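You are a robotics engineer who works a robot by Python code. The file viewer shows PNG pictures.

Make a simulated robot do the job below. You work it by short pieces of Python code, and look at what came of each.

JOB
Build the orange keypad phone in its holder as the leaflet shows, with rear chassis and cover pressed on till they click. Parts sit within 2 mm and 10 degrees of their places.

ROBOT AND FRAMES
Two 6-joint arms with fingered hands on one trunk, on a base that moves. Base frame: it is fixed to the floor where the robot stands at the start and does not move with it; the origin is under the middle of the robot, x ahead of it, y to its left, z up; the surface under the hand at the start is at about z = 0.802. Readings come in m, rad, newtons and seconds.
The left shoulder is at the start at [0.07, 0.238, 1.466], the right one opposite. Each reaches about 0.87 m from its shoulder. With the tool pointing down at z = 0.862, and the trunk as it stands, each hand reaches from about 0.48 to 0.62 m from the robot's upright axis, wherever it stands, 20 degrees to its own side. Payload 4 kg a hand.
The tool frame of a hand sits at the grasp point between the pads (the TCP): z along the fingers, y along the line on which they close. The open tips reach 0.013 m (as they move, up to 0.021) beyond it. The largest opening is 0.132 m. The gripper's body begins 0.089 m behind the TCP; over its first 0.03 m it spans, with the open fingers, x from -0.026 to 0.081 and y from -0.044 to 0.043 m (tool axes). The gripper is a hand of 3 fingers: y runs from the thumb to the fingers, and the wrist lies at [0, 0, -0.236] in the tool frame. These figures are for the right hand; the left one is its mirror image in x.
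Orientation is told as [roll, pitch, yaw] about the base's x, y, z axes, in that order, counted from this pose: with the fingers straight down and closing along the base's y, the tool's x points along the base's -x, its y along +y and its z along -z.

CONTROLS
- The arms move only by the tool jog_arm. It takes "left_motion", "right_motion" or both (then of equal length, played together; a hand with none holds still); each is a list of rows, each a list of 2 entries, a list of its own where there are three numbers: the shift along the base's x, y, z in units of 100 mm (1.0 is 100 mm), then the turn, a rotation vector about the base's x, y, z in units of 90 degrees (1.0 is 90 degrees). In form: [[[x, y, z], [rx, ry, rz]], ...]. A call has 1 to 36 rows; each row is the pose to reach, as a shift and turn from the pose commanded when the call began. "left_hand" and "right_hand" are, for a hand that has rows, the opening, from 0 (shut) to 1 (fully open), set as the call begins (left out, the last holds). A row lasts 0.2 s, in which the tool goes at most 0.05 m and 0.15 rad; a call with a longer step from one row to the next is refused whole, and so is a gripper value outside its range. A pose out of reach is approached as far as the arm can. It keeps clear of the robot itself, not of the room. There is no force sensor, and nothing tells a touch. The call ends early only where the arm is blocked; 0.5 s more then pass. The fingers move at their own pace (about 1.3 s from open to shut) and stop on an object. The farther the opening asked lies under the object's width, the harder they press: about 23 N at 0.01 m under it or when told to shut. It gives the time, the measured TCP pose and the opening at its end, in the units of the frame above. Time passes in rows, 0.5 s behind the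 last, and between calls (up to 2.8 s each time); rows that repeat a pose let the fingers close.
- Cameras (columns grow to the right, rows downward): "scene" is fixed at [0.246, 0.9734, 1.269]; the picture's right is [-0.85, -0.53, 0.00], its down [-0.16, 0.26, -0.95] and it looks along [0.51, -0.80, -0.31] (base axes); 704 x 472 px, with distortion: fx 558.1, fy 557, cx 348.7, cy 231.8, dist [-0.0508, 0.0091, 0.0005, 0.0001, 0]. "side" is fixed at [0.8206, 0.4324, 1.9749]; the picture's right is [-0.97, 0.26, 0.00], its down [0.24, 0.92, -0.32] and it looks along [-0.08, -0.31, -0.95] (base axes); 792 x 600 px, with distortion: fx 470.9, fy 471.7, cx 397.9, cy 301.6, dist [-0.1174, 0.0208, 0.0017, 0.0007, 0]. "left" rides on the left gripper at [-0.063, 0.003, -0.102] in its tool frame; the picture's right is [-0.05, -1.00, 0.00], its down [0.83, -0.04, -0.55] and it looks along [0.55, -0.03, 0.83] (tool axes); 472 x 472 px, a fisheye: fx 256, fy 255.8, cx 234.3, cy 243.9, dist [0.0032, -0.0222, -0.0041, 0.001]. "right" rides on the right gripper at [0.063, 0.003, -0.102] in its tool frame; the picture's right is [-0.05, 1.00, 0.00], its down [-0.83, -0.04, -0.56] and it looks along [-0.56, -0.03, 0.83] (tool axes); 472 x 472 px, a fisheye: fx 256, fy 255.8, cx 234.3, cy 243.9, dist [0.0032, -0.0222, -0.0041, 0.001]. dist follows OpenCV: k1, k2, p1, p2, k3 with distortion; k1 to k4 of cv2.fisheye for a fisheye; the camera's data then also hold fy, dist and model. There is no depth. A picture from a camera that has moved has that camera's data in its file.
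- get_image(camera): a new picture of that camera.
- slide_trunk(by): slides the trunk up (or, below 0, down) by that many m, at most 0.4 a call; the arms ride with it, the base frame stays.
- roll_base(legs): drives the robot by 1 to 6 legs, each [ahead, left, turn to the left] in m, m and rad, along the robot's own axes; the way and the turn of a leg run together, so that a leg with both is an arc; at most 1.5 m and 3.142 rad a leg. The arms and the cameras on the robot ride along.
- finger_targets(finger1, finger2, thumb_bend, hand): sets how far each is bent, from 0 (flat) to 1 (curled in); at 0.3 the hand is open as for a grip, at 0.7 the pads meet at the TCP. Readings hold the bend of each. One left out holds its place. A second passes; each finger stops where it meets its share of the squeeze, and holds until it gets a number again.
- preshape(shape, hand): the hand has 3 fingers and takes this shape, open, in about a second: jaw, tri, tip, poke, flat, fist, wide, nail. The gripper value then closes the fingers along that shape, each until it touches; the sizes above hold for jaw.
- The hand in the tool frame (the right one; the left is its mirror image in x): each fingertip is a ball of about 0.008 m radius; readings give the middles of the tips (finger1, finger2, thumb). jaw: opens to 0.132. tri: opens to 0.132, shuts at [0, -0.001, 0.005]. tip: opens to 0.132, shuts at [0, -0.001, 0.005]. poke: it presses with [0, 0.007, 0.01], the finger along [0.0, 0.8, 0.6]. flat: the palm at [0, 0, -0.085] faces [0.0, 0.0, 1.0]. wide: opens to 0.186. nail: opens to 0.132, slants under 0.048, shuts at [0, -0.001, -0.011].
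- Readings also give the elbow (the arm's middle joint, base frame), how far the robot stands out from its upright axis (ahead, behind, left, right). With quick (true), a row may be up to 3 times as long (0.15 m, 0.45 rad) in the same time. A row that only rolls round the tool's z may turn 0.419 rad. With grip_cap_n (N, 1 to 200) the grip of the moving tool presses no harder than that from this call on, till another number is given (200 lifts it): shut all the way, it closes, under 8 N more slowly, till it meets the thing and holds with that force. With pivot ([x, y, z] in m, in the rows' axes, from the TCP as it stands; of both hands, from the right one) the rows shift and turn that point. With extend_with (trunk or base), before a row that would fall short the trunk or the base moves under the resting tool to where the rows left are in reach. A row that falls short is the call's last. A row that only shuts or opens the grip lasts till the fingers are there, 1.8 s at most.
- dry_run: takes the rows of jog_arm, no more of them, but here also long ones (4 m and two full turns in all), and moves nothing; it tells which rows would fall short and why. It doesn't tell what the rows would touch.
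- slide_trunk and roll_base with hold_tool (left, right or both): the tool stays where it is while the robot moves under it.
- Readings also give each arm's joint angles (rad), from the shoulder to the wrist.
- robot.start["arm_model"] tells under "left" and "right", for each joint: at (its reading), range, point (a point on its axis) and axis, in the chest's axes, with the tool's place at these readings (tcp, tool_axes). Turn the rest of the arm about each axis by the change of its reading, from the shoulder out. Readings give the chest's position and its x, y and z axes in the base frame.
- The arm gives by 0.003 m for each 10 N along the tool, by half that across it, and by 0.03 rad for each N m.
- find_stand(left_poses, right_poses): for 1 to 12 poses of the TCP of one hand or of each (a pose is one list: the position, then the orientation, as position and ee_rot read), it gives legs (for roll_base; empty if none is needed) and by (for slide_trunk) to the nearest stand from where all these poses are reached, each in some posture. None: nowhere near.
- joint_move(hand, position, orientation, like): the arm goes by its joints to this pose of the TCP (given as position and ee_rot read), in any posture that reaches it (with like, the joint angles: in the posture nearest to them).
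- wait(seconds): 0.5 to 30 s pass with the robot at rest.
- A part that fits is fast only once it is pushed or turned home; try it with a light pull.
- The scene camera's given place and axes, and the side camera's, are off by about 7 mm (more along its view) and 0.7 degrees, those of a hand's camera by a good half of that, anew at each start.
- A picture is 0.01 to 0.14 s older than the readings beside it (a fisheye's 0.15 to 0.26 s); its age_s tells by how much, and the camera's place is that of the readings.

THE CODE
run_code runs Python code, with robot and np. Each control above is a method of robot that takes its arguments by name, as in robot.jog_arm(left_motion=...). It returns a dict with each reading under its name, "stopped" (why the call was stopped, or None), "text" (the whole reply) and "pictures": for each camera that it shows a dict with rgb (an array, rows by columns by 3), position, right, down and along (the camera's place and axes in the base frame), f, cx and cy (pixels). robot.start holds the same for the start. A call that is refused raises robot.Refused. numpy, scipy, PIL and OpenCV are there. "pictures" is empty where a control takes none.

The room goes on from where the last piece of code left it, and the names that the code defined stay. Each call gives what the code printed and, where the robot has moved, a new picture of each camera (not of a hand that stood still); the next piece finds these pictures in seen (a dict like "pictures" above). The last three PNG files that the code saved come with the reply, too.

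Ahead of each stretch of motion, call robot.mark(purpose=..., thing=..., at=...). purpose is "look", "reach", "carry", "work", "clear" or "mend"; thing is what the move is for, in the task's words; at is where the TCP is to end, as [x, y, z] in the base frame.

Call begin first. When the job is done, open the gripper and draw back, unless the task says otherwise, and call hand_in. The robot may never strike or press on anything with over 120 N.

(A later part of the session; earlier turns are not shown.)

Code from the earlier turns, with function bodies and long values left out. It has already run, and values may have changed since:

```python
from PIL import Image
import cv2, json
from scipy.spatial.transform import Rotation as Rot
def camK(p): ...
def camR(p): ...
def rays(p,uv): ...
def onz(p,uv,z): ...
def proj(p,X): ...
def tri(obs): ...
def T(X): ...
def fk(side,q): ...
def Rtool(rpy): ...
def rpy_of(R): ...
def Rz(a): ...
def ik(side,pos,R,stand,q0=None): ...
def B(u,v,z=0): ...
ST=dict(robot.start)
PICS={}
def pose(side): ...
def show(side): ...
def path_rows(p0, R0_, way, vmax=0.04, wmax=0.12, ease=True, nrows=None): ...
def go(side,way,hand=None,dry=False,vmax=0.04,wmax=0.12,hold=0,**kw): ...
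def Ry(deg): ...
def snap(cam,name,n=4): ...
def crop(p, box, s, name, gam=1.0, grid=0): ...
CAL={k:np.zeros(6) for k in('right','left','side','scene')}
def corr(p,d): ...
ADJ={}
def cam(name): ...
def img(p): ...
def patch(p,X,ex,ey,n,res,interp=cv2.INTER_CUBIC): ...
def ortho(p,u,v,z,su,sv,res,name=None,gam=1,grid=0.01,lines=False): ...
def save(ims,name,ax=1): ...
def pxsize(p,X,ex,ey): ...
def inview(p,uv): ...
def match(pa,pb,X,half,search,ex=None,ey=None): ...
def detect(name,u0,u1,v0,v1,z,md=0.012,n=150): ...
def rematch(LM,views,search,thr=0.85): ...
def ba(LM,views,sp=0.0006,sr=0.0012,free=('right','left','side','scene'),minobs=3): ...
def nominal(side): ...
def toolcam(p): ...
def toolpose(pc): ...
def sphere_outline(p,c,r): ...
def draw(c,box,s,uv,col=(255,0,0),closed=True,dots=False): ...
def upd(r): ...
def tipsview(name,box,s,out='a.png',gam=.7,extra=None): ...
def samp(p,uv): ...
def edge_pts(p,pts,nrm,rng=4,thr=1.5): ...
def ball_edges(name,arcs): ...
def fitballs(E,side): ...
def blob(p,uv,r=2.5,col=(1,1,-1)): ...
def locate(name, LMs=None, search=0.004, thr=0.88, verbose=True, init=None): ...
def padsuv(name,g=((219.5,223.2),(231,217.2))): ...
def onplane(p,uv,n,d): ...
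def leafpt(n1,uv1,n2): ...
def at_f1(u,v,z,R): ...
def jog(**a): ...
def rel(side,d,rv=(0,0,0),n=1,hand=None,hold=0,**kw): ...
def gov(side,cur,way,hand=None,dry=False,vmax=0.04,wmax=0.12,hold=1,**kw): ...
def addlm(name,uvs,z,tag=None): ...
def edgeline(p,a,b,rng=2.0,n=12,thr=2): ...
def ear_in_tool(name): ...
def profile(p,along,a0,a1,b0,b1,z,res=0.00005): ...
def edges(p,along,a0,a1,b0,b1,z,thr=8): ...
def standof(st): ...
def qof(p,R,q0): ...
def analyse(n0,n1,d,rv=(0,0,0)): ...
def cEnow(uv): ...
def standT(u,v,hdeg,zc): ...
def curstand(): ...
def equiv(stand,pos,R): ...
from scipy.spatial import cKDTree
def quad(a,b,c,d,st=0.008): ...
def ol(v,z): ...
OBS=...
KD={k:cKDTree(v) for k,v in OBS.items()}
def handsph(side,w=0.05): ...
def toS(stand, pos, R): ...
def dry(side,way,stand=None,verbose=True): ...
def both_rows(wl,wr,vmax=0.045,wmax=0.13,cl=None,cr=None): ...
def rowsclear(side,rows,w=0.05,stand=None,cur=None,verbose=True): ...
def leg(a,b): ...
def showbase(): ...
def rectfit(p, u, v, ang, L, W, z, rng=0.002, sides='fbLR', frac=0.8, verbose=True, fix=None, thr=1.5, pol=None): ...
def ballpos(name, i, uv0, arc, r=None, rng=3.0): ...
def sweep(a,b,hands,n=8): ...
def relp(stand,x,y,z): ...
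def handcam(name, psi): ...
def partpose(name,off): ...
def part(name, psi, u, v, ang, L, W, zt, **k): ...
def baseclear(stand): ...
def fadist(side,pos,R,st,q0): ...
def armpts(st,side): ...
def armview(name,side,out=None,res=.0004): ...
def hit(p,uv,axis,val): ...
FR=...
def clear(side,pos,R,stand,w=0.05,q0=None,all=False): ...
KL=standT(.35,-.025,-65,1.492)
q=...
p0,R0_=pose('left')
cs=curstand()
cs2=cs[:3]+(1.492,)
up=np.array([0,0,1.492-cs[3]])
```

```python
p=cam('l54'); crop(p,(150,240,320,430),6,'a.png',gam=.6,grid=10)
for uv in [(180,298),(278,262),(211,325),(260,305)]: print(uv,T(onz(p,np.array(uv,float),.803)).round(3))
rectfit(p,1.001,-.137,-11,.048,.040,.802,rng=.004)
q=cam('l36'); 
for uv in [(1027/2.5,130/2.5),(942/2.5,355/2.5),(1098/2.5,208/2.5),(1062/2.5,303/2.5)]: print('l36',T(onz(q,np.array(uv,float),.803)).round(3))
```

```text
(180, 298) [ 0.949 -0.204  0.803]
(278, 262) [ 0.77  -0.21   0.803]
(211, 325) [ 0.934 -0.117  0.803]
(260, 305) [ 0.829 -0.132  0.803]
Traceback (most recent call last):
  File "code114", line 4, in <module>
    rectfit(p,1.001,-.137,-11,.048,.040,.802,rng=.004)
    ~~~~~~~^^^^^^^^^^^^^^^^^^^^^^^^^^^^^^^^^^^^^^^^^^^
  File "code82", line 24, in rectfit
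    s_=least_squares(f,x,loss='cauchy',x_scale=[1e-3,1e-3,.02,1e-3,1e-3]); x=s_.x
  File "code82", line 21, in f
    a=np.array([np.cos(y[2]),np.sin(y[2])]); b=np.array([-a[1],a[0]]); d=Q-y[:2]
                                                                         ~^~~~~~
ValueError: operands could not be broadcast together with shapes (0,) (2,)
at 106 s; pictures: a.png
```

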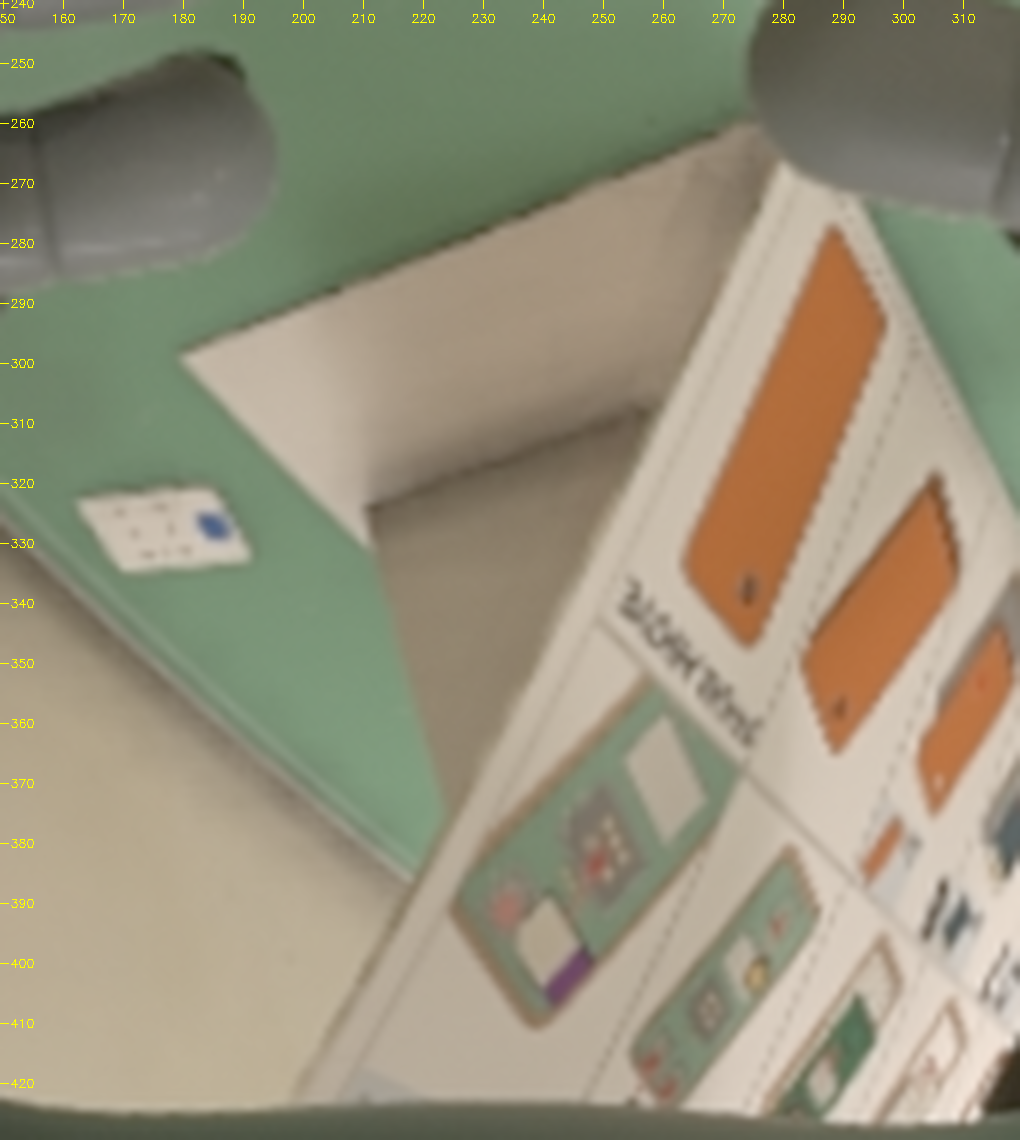

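```python
p=cam('l54')
nrm=np.array([0.0721,1,0]); nrm/=np.linalg.norm(nrm); nrm=np.array([-nrm[0],nrm[1],0])
def hitp(p,uv,X0,n):
    d=T(rays(p,np.array(uv,float))[0]); o=T(p['position']); return o+d*((np.array(X0)-o)@n)/(d@n)
g0=T(onz(p,np.array([210.5,324.3]),.803)); g1=T(onz(p,np.array([257,308.]),.803)); print(g0,g1,T(onz(p,np.array([179.5,299.]),.803)))
for uv in [(211.5,331),(216,349),(220,363),(224,376)]: print(hitp(p,uv,g0,nrm).round(4))
c4=[T(onz(p,np.array(uv,float),.802)) for uv in [(162,322.8),(185.5,320.6),(192,333),(170,335.2)]]; print(np.round(c4,4),np.mean(c4,0))
print('corner',[hitp(p,(200,423),[.9094,-.2093,1.065],nrm).round(4),hitp(p,(280,266),[.9094,-.2093,1.065],nrm).round(4)])
# the hand camera's size, from the scene picture of the left hand
def toolview(name,side,res=.0003):
    c=cam(name); st=PICS[name]['st']; tp=np.array(st[side+'_position']); R=Rtool(st[side+'_ee_rot'])
    o,_=patch(c,tp+R@np.array([0,0,-.12]),R[:,0],R[:,2],(int(.26/res),int(.32/res)),res,cv2.INTER_LANCZOS4); o=np.ascontiguousarray((255*(np.clip(o,0,255)/255)**.7).astype(np.uint8)); H,W=o.shape[:2]
    for k in range(-12,13,2): X=int(W/2+k*.01/res); cv2.line(o,(X,0),(X,H),(255,255,0),1) if k in(-8,-4,0,4,8) else None; cv2.putText(o,str(k),(X-6,12),0,.4,(255,255,0),1)
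    for k in range(-26,3,2): Y=int(H/2+(k*.01+.12)/res); cv2.putText(o,str(k),(2,Y+4),0,.4,(255,255,0),1)
    d=tp-c['position']; print(name,'view in tool',(d@R/np.linalg.norm(d)).round(2)); return o
Image.fromarray(toolview('c36','left')).save('a.png'); Image.fromarray(toolview('c38','left')).save('b.png')
```

```text
[ 0.9342 -0.1193  0.803 ] [ 0.8366 -0.1271  0.803 ] [ 0.9512 -0.2026  0.803 ]
[ 0.9306 -0.1196  0.8204]
[ 0.9182 -0.1205  0.8644]
[ 0.9088 -0.1212  0.8954]
[ 0.9004 -0.1218  0.922 ]
[[ 1.0233 -0.1568  0.802 ]
 [ 0.9742 -0.1462  0.802 ]
 [ 0.9836 -0.1068  0.802 ]
 [ 1.0322 -0.1159  0.802 ]] [ 1.0033 -0.1314  0.802 ]
corner [array([ 0.8815, -0.2113,  1.029 ]), array([ 0.7664, -0.2196,  0.825 ])]
c36 view in tool [-0.53 -0.83  0.19]
c38 view in tool [-0.26  0.94  0.2 ]
at 106 s; pictures: a.png, b.png
```

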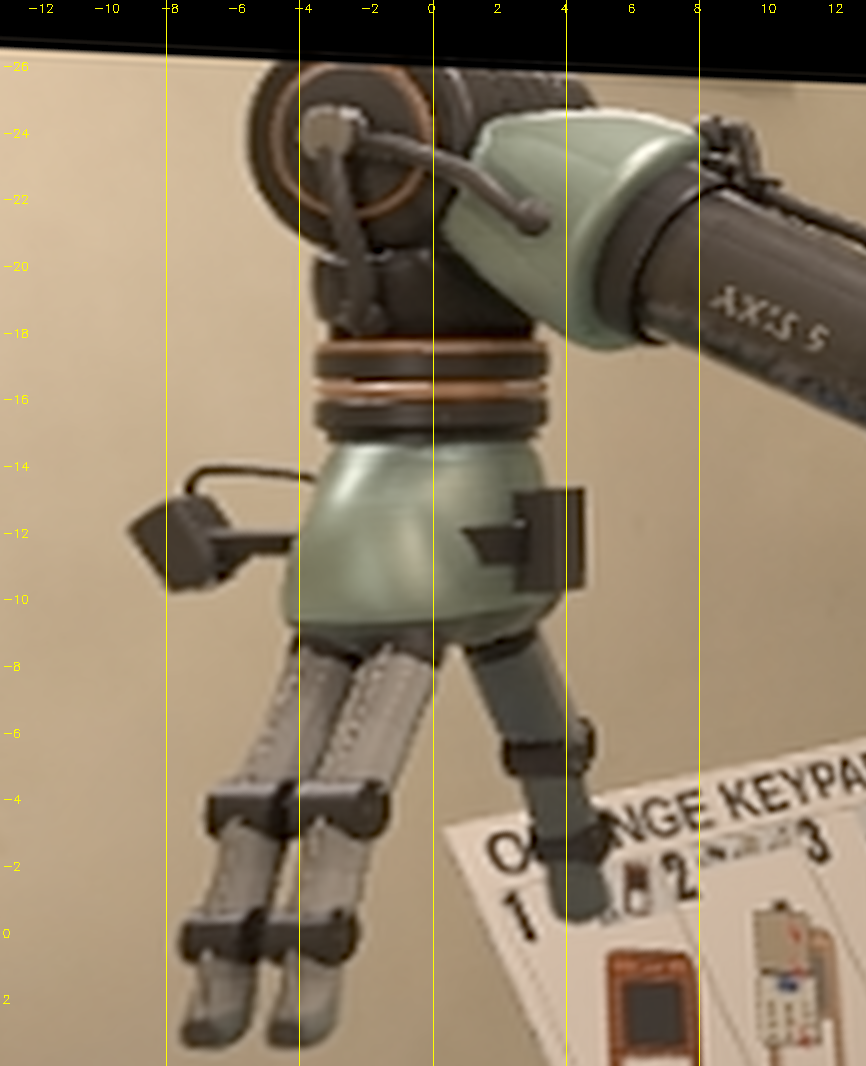

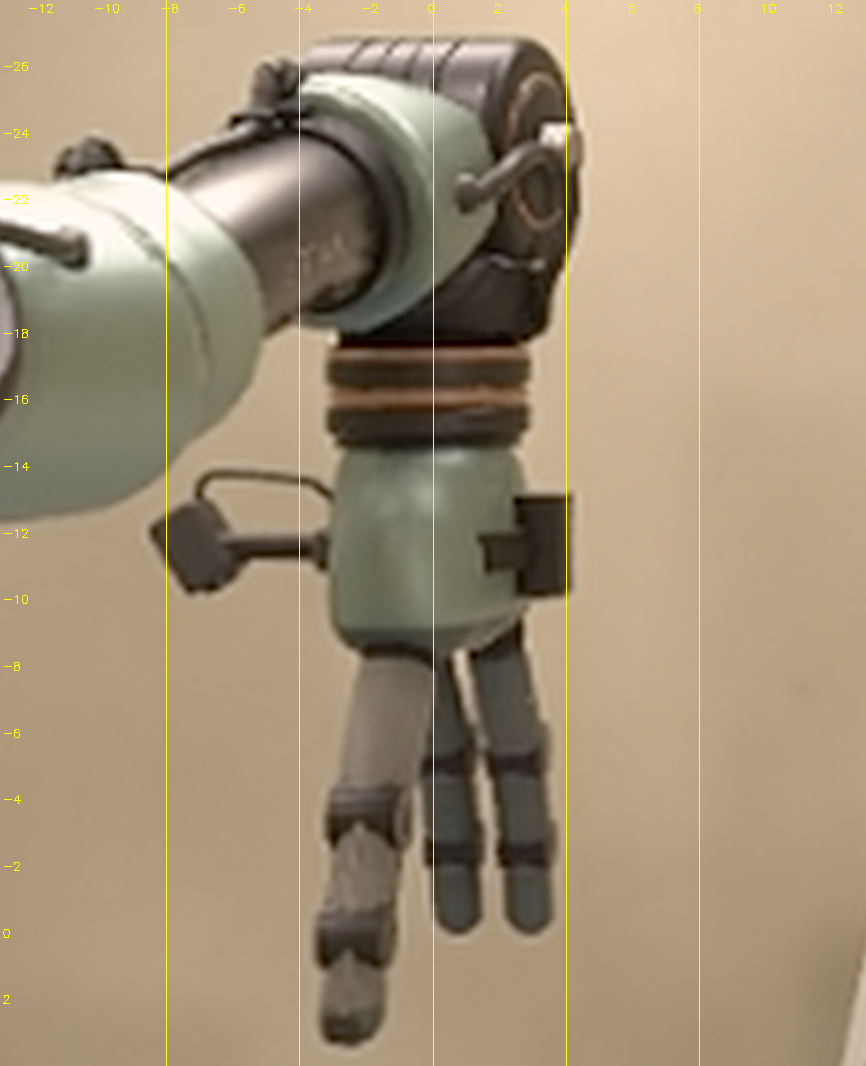

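```python
OBS['orange_back']=np.vstack([quad((0.755,-.219,.804),(0.951,-.204,.804),(0.92,.22,.804),(0.72,.2,.804),.005),quad((.75,-.135,.803),(.934,-.121,.803),(.874,-.126,1.018),(.873,-.126,1.018),.003),quad((.73,.12,.803),(.916,.134,.803),(.856,.129,1.018),(.855,.129,1.018),.003)]); KD['orange_back']=cKDTree(OBS['orange_back'])
def handsph(side,w=0.05):
    sx=1 if side=='right' else -1; y=w/2
    S=[(x,y+.008,-.011,.008) for x in(-.012,.012)]+[(0,-y-.009,-.012,.009)]+[(x,y+.03,-.018,.012) for x in(-.012,.012)]+[(0,-y-.03,-.018,.012)]
    S+=[(x,max(.045,y+.03),-.045,.013) for x in(-.012,.012)]+[(0,-max(.045,y+.03),-.045,.013),(0,0,-.115,.044),(0,0,-.16,.036),(0,0,-.2,.038),(0,0,-.236,.050),(sx*.068,.003,-.117,.017),(sx*.06,0,-.135,.010)]
    return np.array(S)
def rowsclear(side,rows,w=0.05,stand=None,cur=None,verbose=True,each=False):
    p0,R0_=cur or pose(side); q=np.array(ST[side+'_joint angles']); out=[]; M={}
    for j,(d,rv) in enumerate(rows):
        p=p0+np.array(d)*.1; R=Rot.from_rotvec(np.array(rv)*np.pi/2).as_matrix()@R0_
        c,q,e=clear(side,p,R,stand or curstand(),w,q,all=True); out.append((c,q,e,p))
        if each: print(j,T(p).round(3),c,q.round(2))
        for k,v in c.items():
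            if k not in M or v[0]<M[k][0]: M[k]=(v[0],v[1],j)
    Q=np.array([o[1] for o in out])
    if verbose: print(side,len(rows),'rows; min clear (d,sphere,row)',M,'ikerr',round(max(o[2] for o in out),4),'q6 min',Q[:,5].min().round(2),'q2',Q[:,1].min().round(2),Q[:,1].max().round(2),'elbow min',Q[:,3].min().round(2),'q7',Q[:,6].min().round(2),Q[:,6].max().round(2))
    return out
cur=pose('left')
way=[(B(.88,-.355,.965),Ry(-150)),(B(.97,-.30,.915),Ry(-180)),(B(.994,-.215,.88),Ry(-191)),(B(.998,-.139,.85),Ry(-191))]
rowsK=path_rows(cur[0],cur[1],way,.035,.12); rowsclear('left',rowsK,.045,each=True); print(robot.dry_run(left_motion=rowsK)['text'][:200])
for z in(.83,.81,.797): print(clear('left',B(1.001,-.137,z),Ry(169),curstand(),.045,np.array([.2,.56,0,.7,.64,-1.06,-1.1]),all=True))
```

```text
0 [ 0.772 -0.389  1.003] {} [ 0.31 -0.02  0.    1.49 -0.02 -1.81  0.59]
1 [ 0.799 -0.382  0.995] {} [ 0.32  0.05  0.    1.45  0.05 -1.78  0.47]
2 [ 0.824 -0.374  0.986] {} [ 0.33  0.12  0.    1.41  0.11 -1.74  0.34]
3 [ 0.849 -0.365  0.977] {} [ 0.34  0.17  0.    1.35  0.16 -1.7   0.21]
4 [ 0.873 -0.357  0.968] {} [ 0.36  0.23  0.    1.29  0.21 -1.65  0.07]
5 [ 0.896 -0.349  0.958] {} [ 0.37  0.27  0.    1.22  0.25 -1.6  -0.08]
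6 [ 0.918 -0.338  0.947] {} [ 0.39  0.31  0.    1.14  0.29 -1.55 -0.23]
7 [ 0.938 -0.326  0.936] {} [ 0.4   0.35  0.    1.07  0.32 -1.5  -0.38]
8 [ 0.956 -0.312  0.925] {'wall': (0.055, 12)} [ 0.41  0.38  0.    1.    0.35 -1.44 -0.54]
9 [ 0.973 -0.297  0.913] {'wall': (0.038, 12)} [ 0.42  0.41  0.    0.92  0.38 -1.39 -0.69]
10 [ 0.984 -0.271  0.901] {'orange': (0.047, 13), 'wall': (0.027, 12)} [ 0.38  0.45  0.    0.91  0.43 -1.35 -0.79]
11 [ 0.991 -0.236  0.888] {'orange': (0.028, 13), 'wall': (0.02, 12)} [ 0.3   0.5   0.    0.94  0.5  -1.31 -0.88]
12 [ 0.996 -0.204  0.875] {'orange': (0.036, 13), 'wall': (0.016, 12)} [ 0.22  0.55  0.    0.96  0.56 -1.27 -0.94]
13 [ 0.998 -0.172  0.863] {'orange': (0.04, 17), 'orange_back': (0.041, 13), 'wall': (0.013, 12)} [ 0.16  0.58  0.    0.96  0.62 -1.22 -0.96]
14 [ 0.998 -0.15   0.854] {'orange': (0.036, 17), 'orange_back': (0.028, 13), 'wall': (0.013, 12)} [ 0.1   0.61  0.    0.97  0.66 -1.19 -0.98]
15 [ 0.998 -0.139  0.85 ] {'orange': (0.034, 17), 'orange_back': (0.024, 13), 'wall': (0.013, 12)} [ 0.08  0.62  0.    0.97  0.68 -1.17 -0.98]
left 16 rows; min clear (d,sphere,row) {'wall': (0.013, 12, 13), 'orange': (0.028, 13, 11), 'orange_back': (0.024, 13, 15)} ikerr 0.0 q6 min -1.81 q2 -0.02 0.62 elbow min 0.91 q7 -0.98 0.59
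every row is in reach
left fingertips at the last pose, as now bent (base frame): [[0.876, -0.468, 0.862], [0.897, -0.48, 0.862], [0.911, -0.43, 0.863]]
({'orange': (0.025, 17), 'orange_back': (0.022, 13), 'wall': (0.01, 12)}, array([ 0.1399,  0.5852,  0.    ,  0.8331,  0.6581, -1.104 , -1.0506]), np.float64(3.3257273667500923e-12))
({'orange': (0.017, 17), 'orange_back': (0.016, 13), 'wall': (0.01, 12)}, array([ 0.215 ,  0.5508,  0.    ,  0.6744,  0.638 , -1.0295, -1.1187]), np.float64(1.271455079007437e-08))
({'orange': (0.013, 18), 'orange_back': (0.013, 13), 'wall': (0.01, 12)}, array([ 0.2854,  0.5288,  0.    ,  0.5322,  0.6282, -0.965 , -1.1786]), np.float64(4.068434608225038e-10))
at 106 s; pictures: scene, side
```

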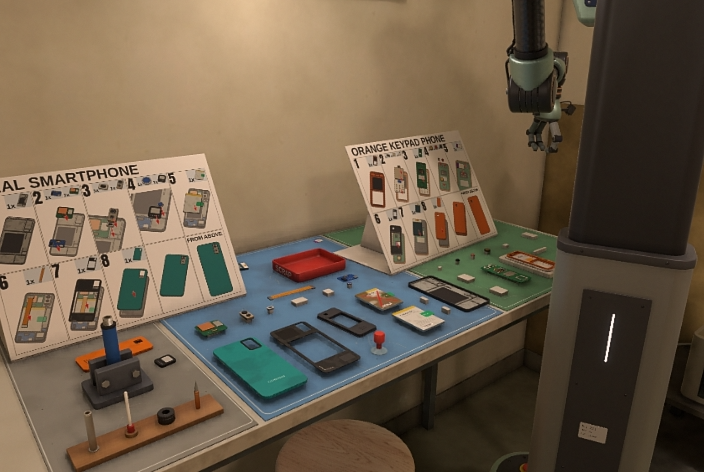

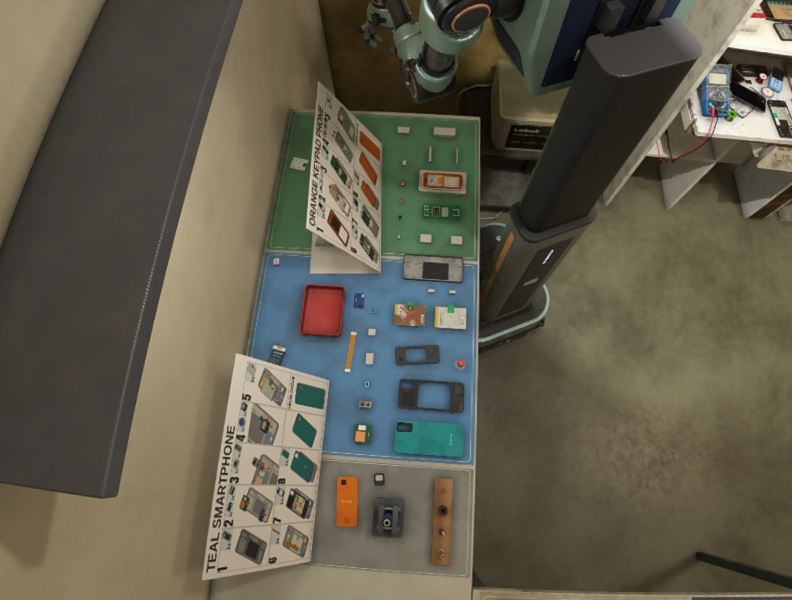

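```python
way=[(B(.88,-.355,.965),Ry(-150)),(B(.968,-.30,.915),Ry(-180)),(B(.992,-.215,.88),Ry(-191)),(B(.997,-.136,.848),Ry(-191))]
go('left',way,hand=0.32,vmax=.033,hold=2); print(ST['stopped'])
snap('left','l55'); snap('side','s55'); snap('scene','c55')
ADJ['l55']=np.zeros(6)
ortho(cam('l55'),1.0,-.137,.802,.14,.20,.0002,'a.png',gam=.7,grid=.01)
```

```text
left pos [ 0.8991 -0.4501  0.8479] T [ 0.9962 -0.1363  0.8479] rpy [  0.3   0.1 150.1] w 0.04 q [0.051, 0.63, 0.0, 0.991, 0.702, -1.154, -0.984] base [0.3234, -0.1351, -1.469] chest 1.4885 t 110.0
None
at 110 s; pictures: scene, left, side, a.png
```

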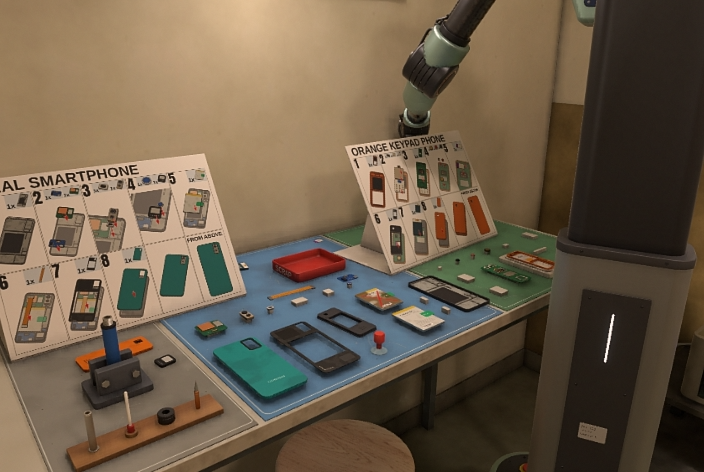

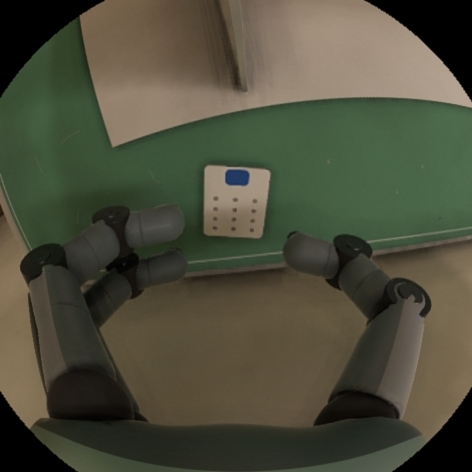

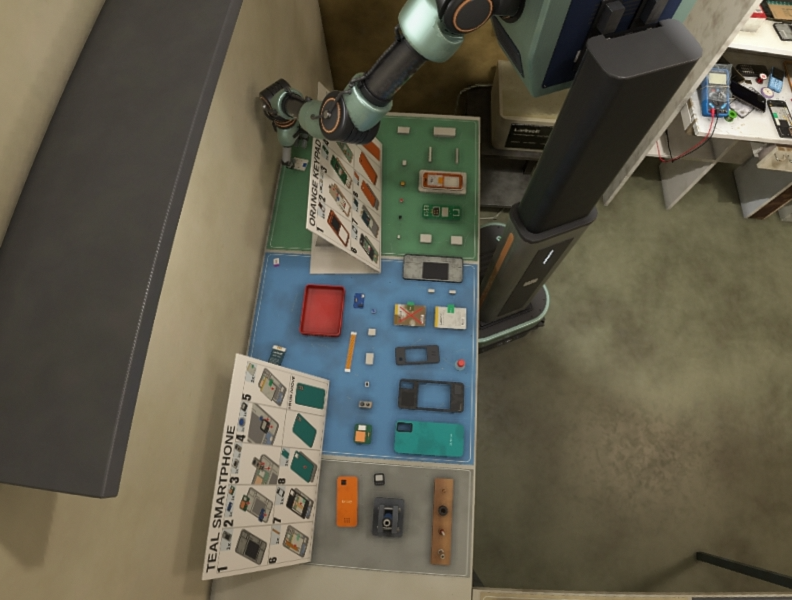

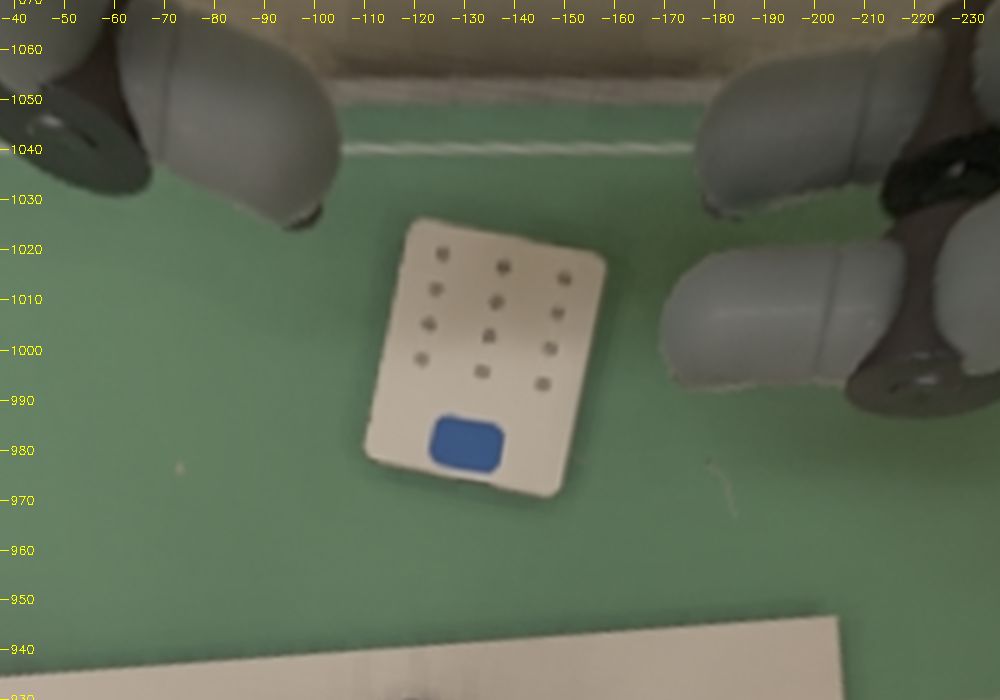

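```python
def setadj(name,dT,rv=(0,0,0)):
    p=corr(PICS[name],CAL[PICS[name]['cam']]); ADJ[name]=np.r_[camR(p)@B(*dT),rv]
setadj('l55',(0.0055,-0.002,-0.002))
p=cam('l55'); print(edges(p,'u',1.03,1.07,-.16,-.115,.8001,thr=3), T(toolpose(p)[0]))
for z in(.802,.803,.804): K=rectfit(p,1.003,-.136,-11,.049,.040,z,rng=.003,frac=.75)
print('plate corner',T(onz(p,np.array([112.5,147.]),.803)))
newK=detect('l55',.93,1.03,-.26,-.02,.8001,0.008,60)
c_=crop(p,(0,0,472,300),2,None,gam=.6)
for l in newK: cv2.circle(c_,tuple(int(t) for t in (l['uv']+.5)*2),4,(255,0,0),1)
save([c_],'a.png')
ortho(p,1.003,-.136,.803,.07,.07,.0001,'b.png',gam=.7,grid=.005)
```

```text
[(np.float64(1033.4), 3), (np.float64(1044.85), 46), (np.float64(1046.6), -45), (np.float64(1055.05), 11), (np.float64(1059.6), -32), (np.float64(1064.05), 5)] [ 0.999  -0.1357  0.8471]
rect u 1003.12 v -135.82 ang -11.68 L 48.61 W 39.52 {'f': 16, 'b': 22, 'L': 24, 'R': 25}
rect u 1002.66 v -135.74 ang -11.71 L 48.26 W 39.26 {'f': 13, 'b': 22, 'L': 25, 'R': 25}
rect u 1002.22 v -135.66 ang -11.69 L 47.93 W 39.00 {'f': 13, 'b': 22, 'L': 24, 'R': 25}
plate corner [ 0.9521 -0.2044  0.803 ]
at 110 s; pictures: a.png, b.png
```

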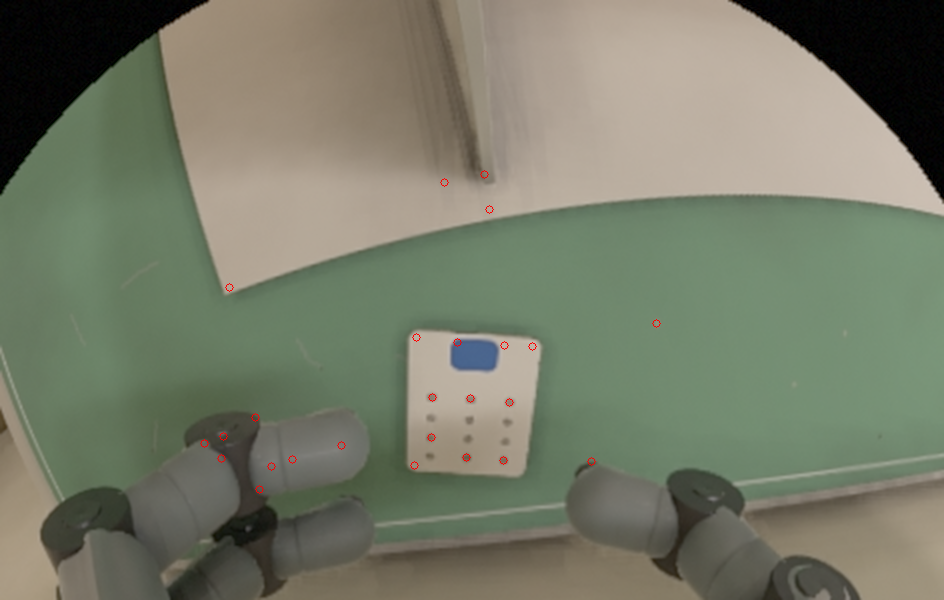

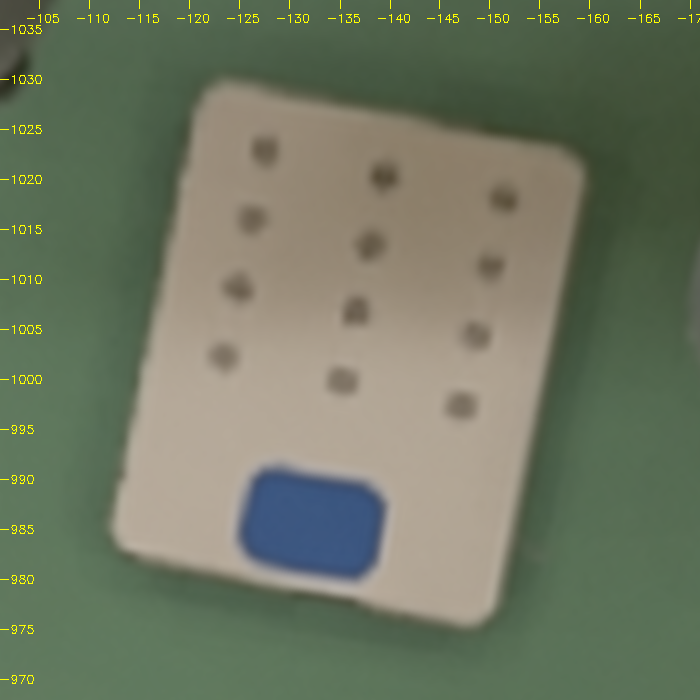

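```python
dots=[l for l in newK if 200<l['uv'][0]<272 and 160<l['uv'][1]<240]
LK=[]
for l in dots: LK.append(dict(ref='l55',uv=l['uv'],X=onz(p,l['uv'],.8035),obs={'l55':l['uv']},ok=True,tag='keypad'))
for uv,z in [((114.5,144),.803),((328,161.5),.8001),((422,166),.8001),((397,192),.8001),((156,179),.8001),((72,135),.8001),((244,90),.803)]:
    uv=np.array(uv,float); LK.append(dict(ref='l55',uv=uv,X=onz(p,uv,z),obs={'l55':uv},ok=True,tag='matK'))
cur=toolpose(p)
gov('left',cur,[(B(1.0015,-.1355,.811),Ry(-191.7))],vmax=.012,hold=2); print(ST['stopped'],ST['left_fingertips'])
snap('left','l56'); snap('side','s56'); snap('scene','c56')
setadj('l56',(0.0055,-0.002,-0.002)); locate('l56',LMs=LK,search=0.004,thr=.8)
K=rectfit(cam('l56'),1.0024,-.1357,-11.7,.048,.039,.8035,frac=.75)
tipsview('l56',(100,110,380,330),4)
save([crop(PICS['c56'],(370,60,470,160),6,None,gam=.7),crop(PICS['s56'],(250,80,350,180),6,None,gam=.7)],'b.png')
```

```text
left pos [ 0.9007 -0.4503  0.8131] T [ 0.9978 -0.136   0.8131] rpy [ -0.2   0.  149.5] w 0.04 q [0.176, 0.562, 0.0, 0.733, 0.649, -1.047, -1.107] base [0.3234, -0.1351, -1.469] chest 1.4885 t 111.7
None [[-0.0124, 0.0291, -0.0114], [0.0114, 0.0289, -0.0113], [0.0002, -0.03, -0.0116]]
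l56 n 15 med 0.16 adj [-0.0029  0.0013  0.0055 -0.0002 -0.002  -0.0008] tool T [ 0.9998 -0.1372  0.8104] rpy [ -0.2    0.01 149.59]
rect u 1002.55 v -135.78 ang -11.49 L 47.98 W 39.16 {'f': 17, 'b': 18, 'L': 25, 'R': 21}
at 112 s; pictures: scene, left, side, a.png, b.png
```

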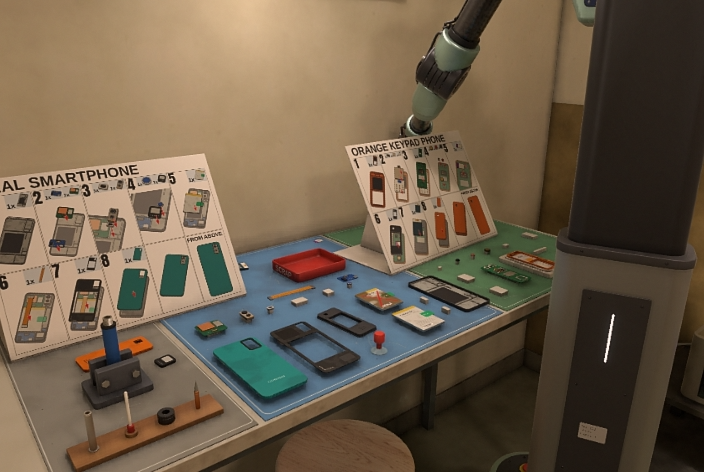

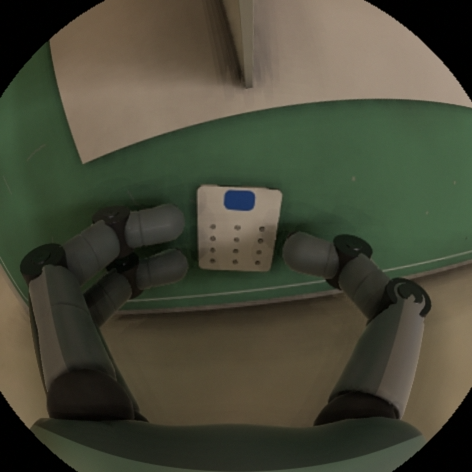

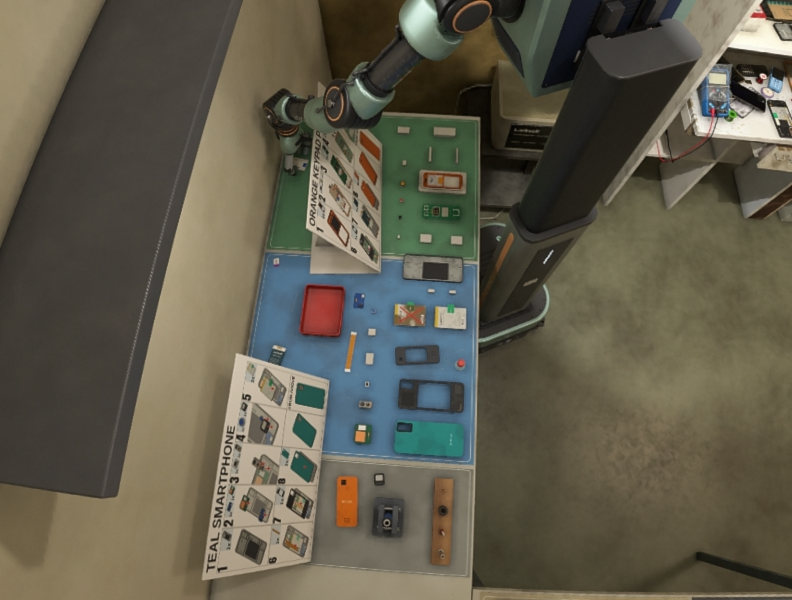

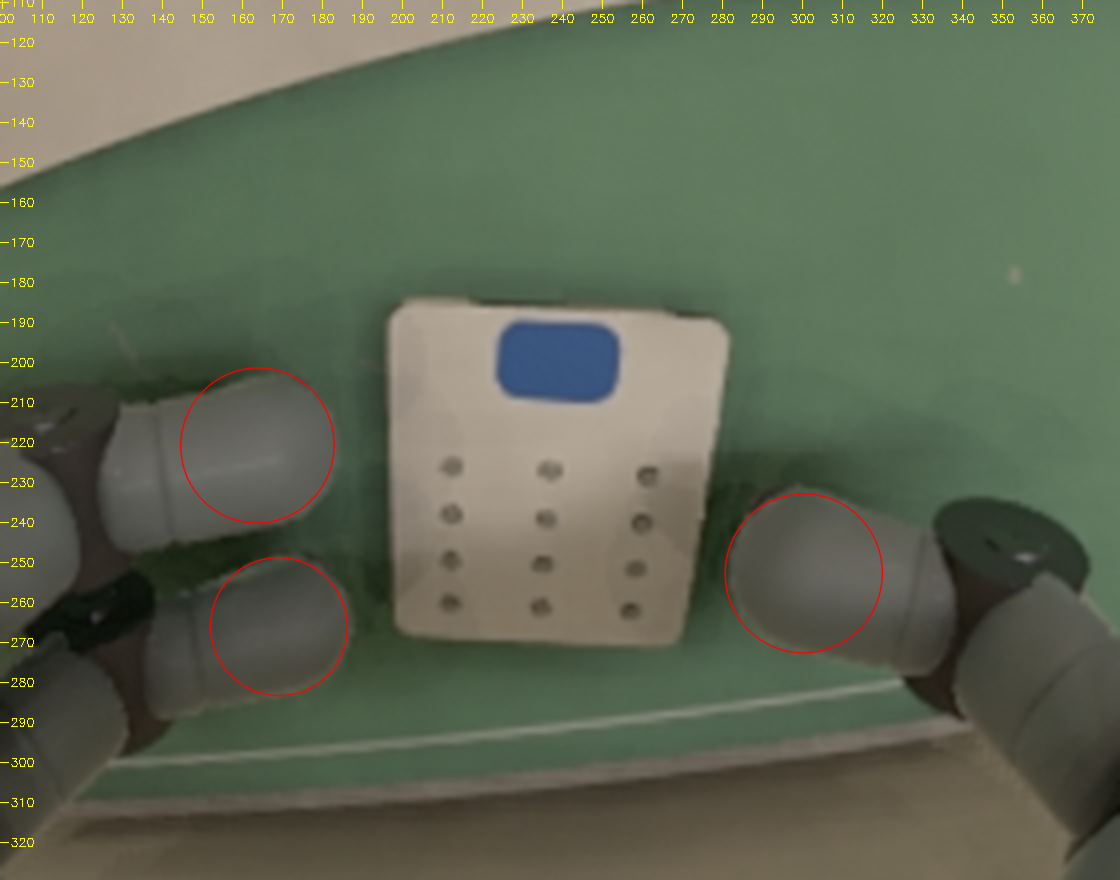

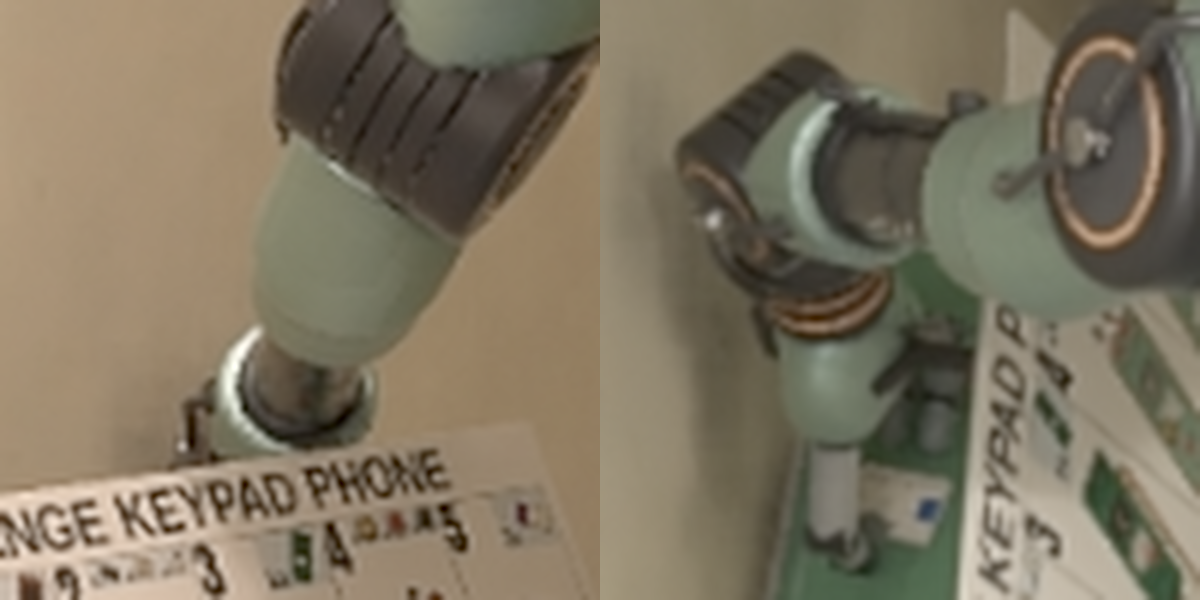

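```python
cur=toolpose(cam('l56'))
gov('left',cur,[(B(1.0016,-.1356,.804),Ry(-191.6)),(B(1.0018,-.1356,.7965),Ry(-191.6))],vmax=.006,hold=2); print(ST['stopped'],ST['left_fingertips'])
snap('left','l57'); snap('side','s57'); snap('scene','c57')
locate('l57',LMs=LK,init='l56',search=0.004,thr=.8)
K=rectfit(cam('l57'),1.0024,-.1357,-11.7,.048,.039,.8035,frac=.75)
cur=toolpose(cam('l57')); print('keypad in tool',((B(K[0],K[1],.8035)-cur[0])@cur[1]*1e3).round(2))
save([crop(PICS[n],(110,175,380,295),4,None,gam=.6,grid=10) for n in('l56','l57')],'a.png',0)
save([crop(PICS['c57'],(370,60,470,160),6,None,gam=.7),crop(PICS['s57'],(250,80,350,180),6,None,gam=.7)],'b.png')
```

```text
left pos [ 0.9019 -0.4496  0.8001] T [ 0.9987 -0.135   0.8001] rpy [ -0.1  -0.1 149.6] w 0.0408 q [0.243, 0.543, 0.0, 0.597, 0.646, -0.984, -1.171] base [0.3234, -0.1351, -1.469] chest 1.4898 t 113.0
None [[-0.0124, 0.0291, -0.0114], [0.0114, 0.0289, -0.0113], [0.0002, -0.03, -0.0116]]
l57 n 13 med 0.19 adj [-0.0025  0.0022  0.0046  0.     -0.0017  0.0003] tool T [ 1.0015 -0.1362  0.7979] rpy [ -0.05   0.09 149.52]
rect u 1002.43 v -135.82 ang -11.69 L 48.11 W 39.30 {'f': 18, 'b': 19, 'L': 25, 'R': 25}
keypad in tool [ 0.81 -0.53 -5.59]
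at 113 s; pictures: scene, left, side, a.png, b.png
```

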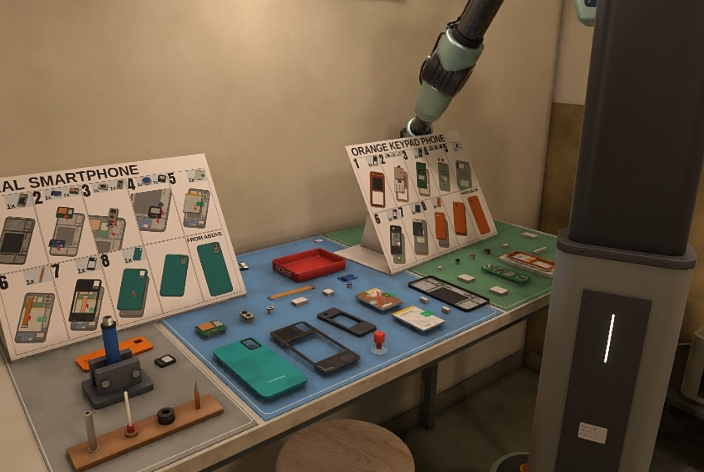

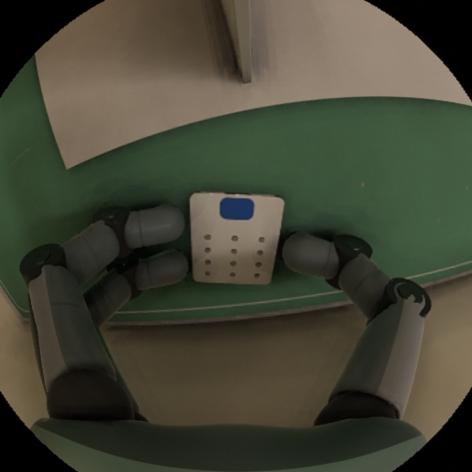

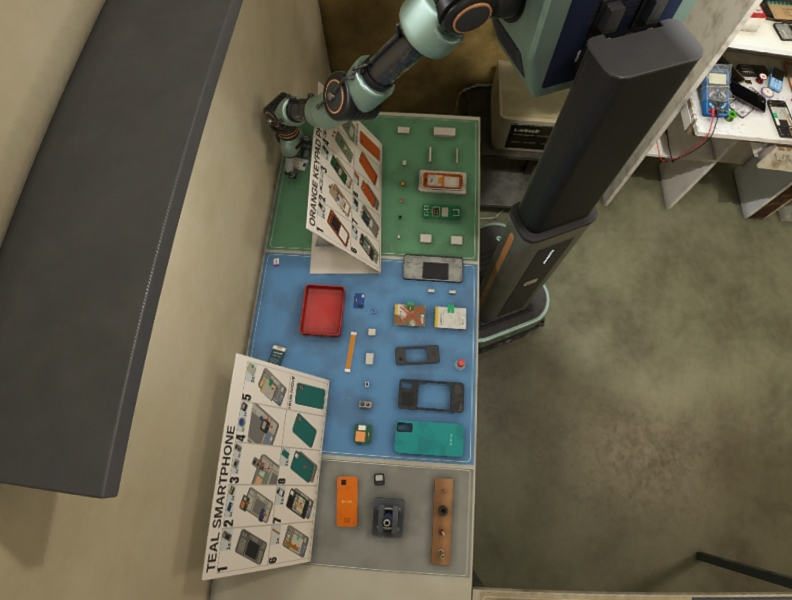

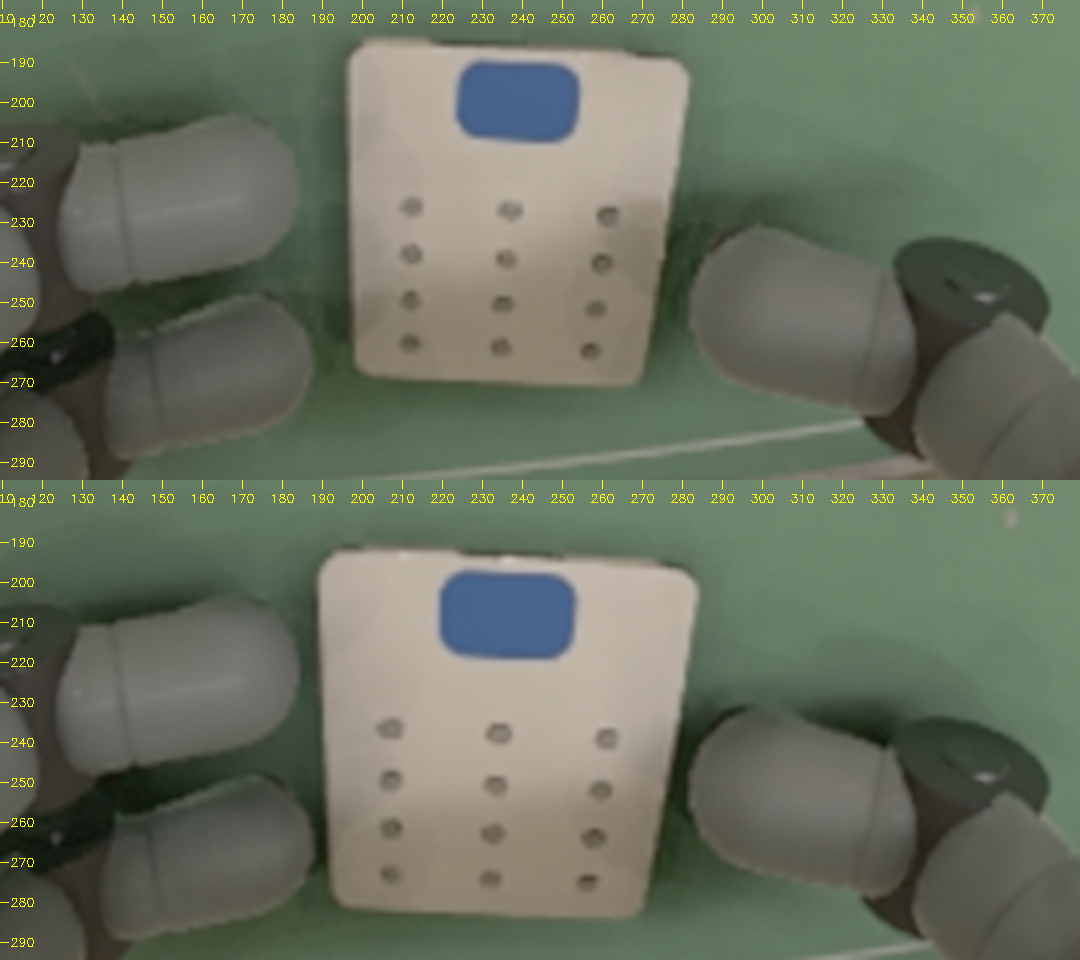

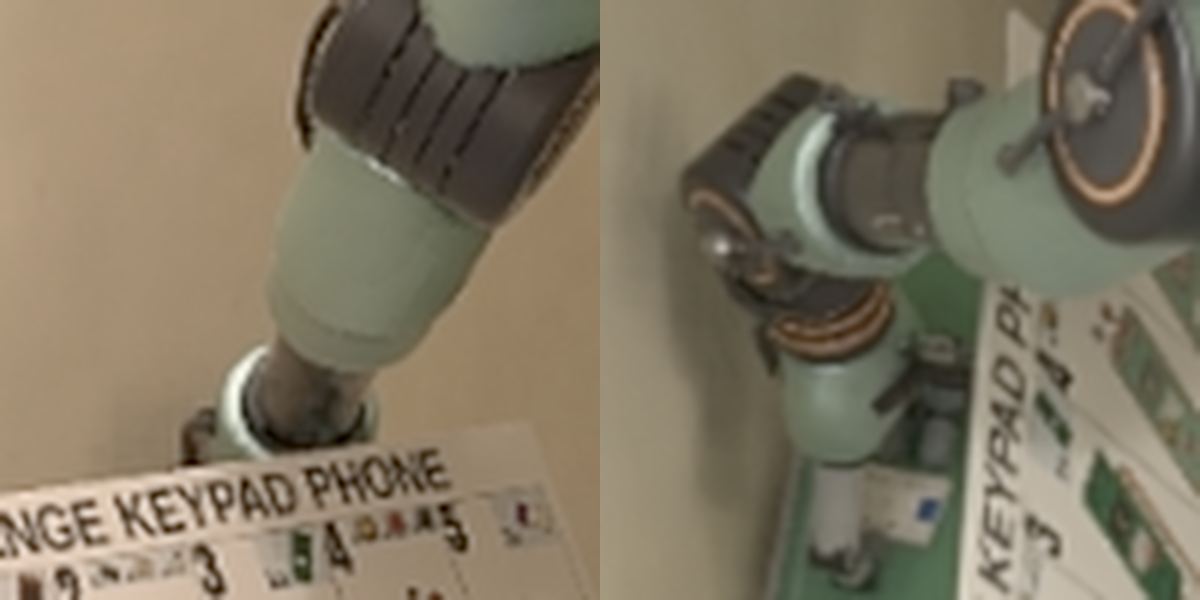

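```python
rel('left',[0,0,-.0011],hand=0.0,hold=5,grip_cap_n=5); print(ST['left_fingertips'],ST['left_bend'])
snap('left','l58'); locate('l58',LMs=[l for l in LK if l['tag']=='matK'],init='l57',search=0.003,thr=.75)
save([crop(PICS[n],(110,175,380,295),4,None,gam=.6,grid=10) for n in('l57','l58')],'a.png',0)
```

```text
left pos [ 0.9035 -0.4486  0.8001] T [ 0.9999 -0.1335  0.8001] rpy [ -0.2   0.1 149.6] w 0.035 q [0.251, 0.541, 0.0, 0.583, 0.642, -0.979, -1.175] base [0.3235, -0.1351, -1.469] chest 1.4897 t 114.3
[[-0.0121, 0.0256, -0.0109], [0.0119, 0.0254, -0.0113], [-0.0001, -0.0261, -0.0136]] [0.65, 0.65, 0.47]
l58 n 4 med 0.14 adj [-0.0025  0.0029  0.0053  0.0005 -0.0026 -0.0003] tool T [ 1.0027 -0.1369  0.7973] rpy [ -0.15   0.07 149.59]
at 114 s; pictures: scene, left, side, a.png
```

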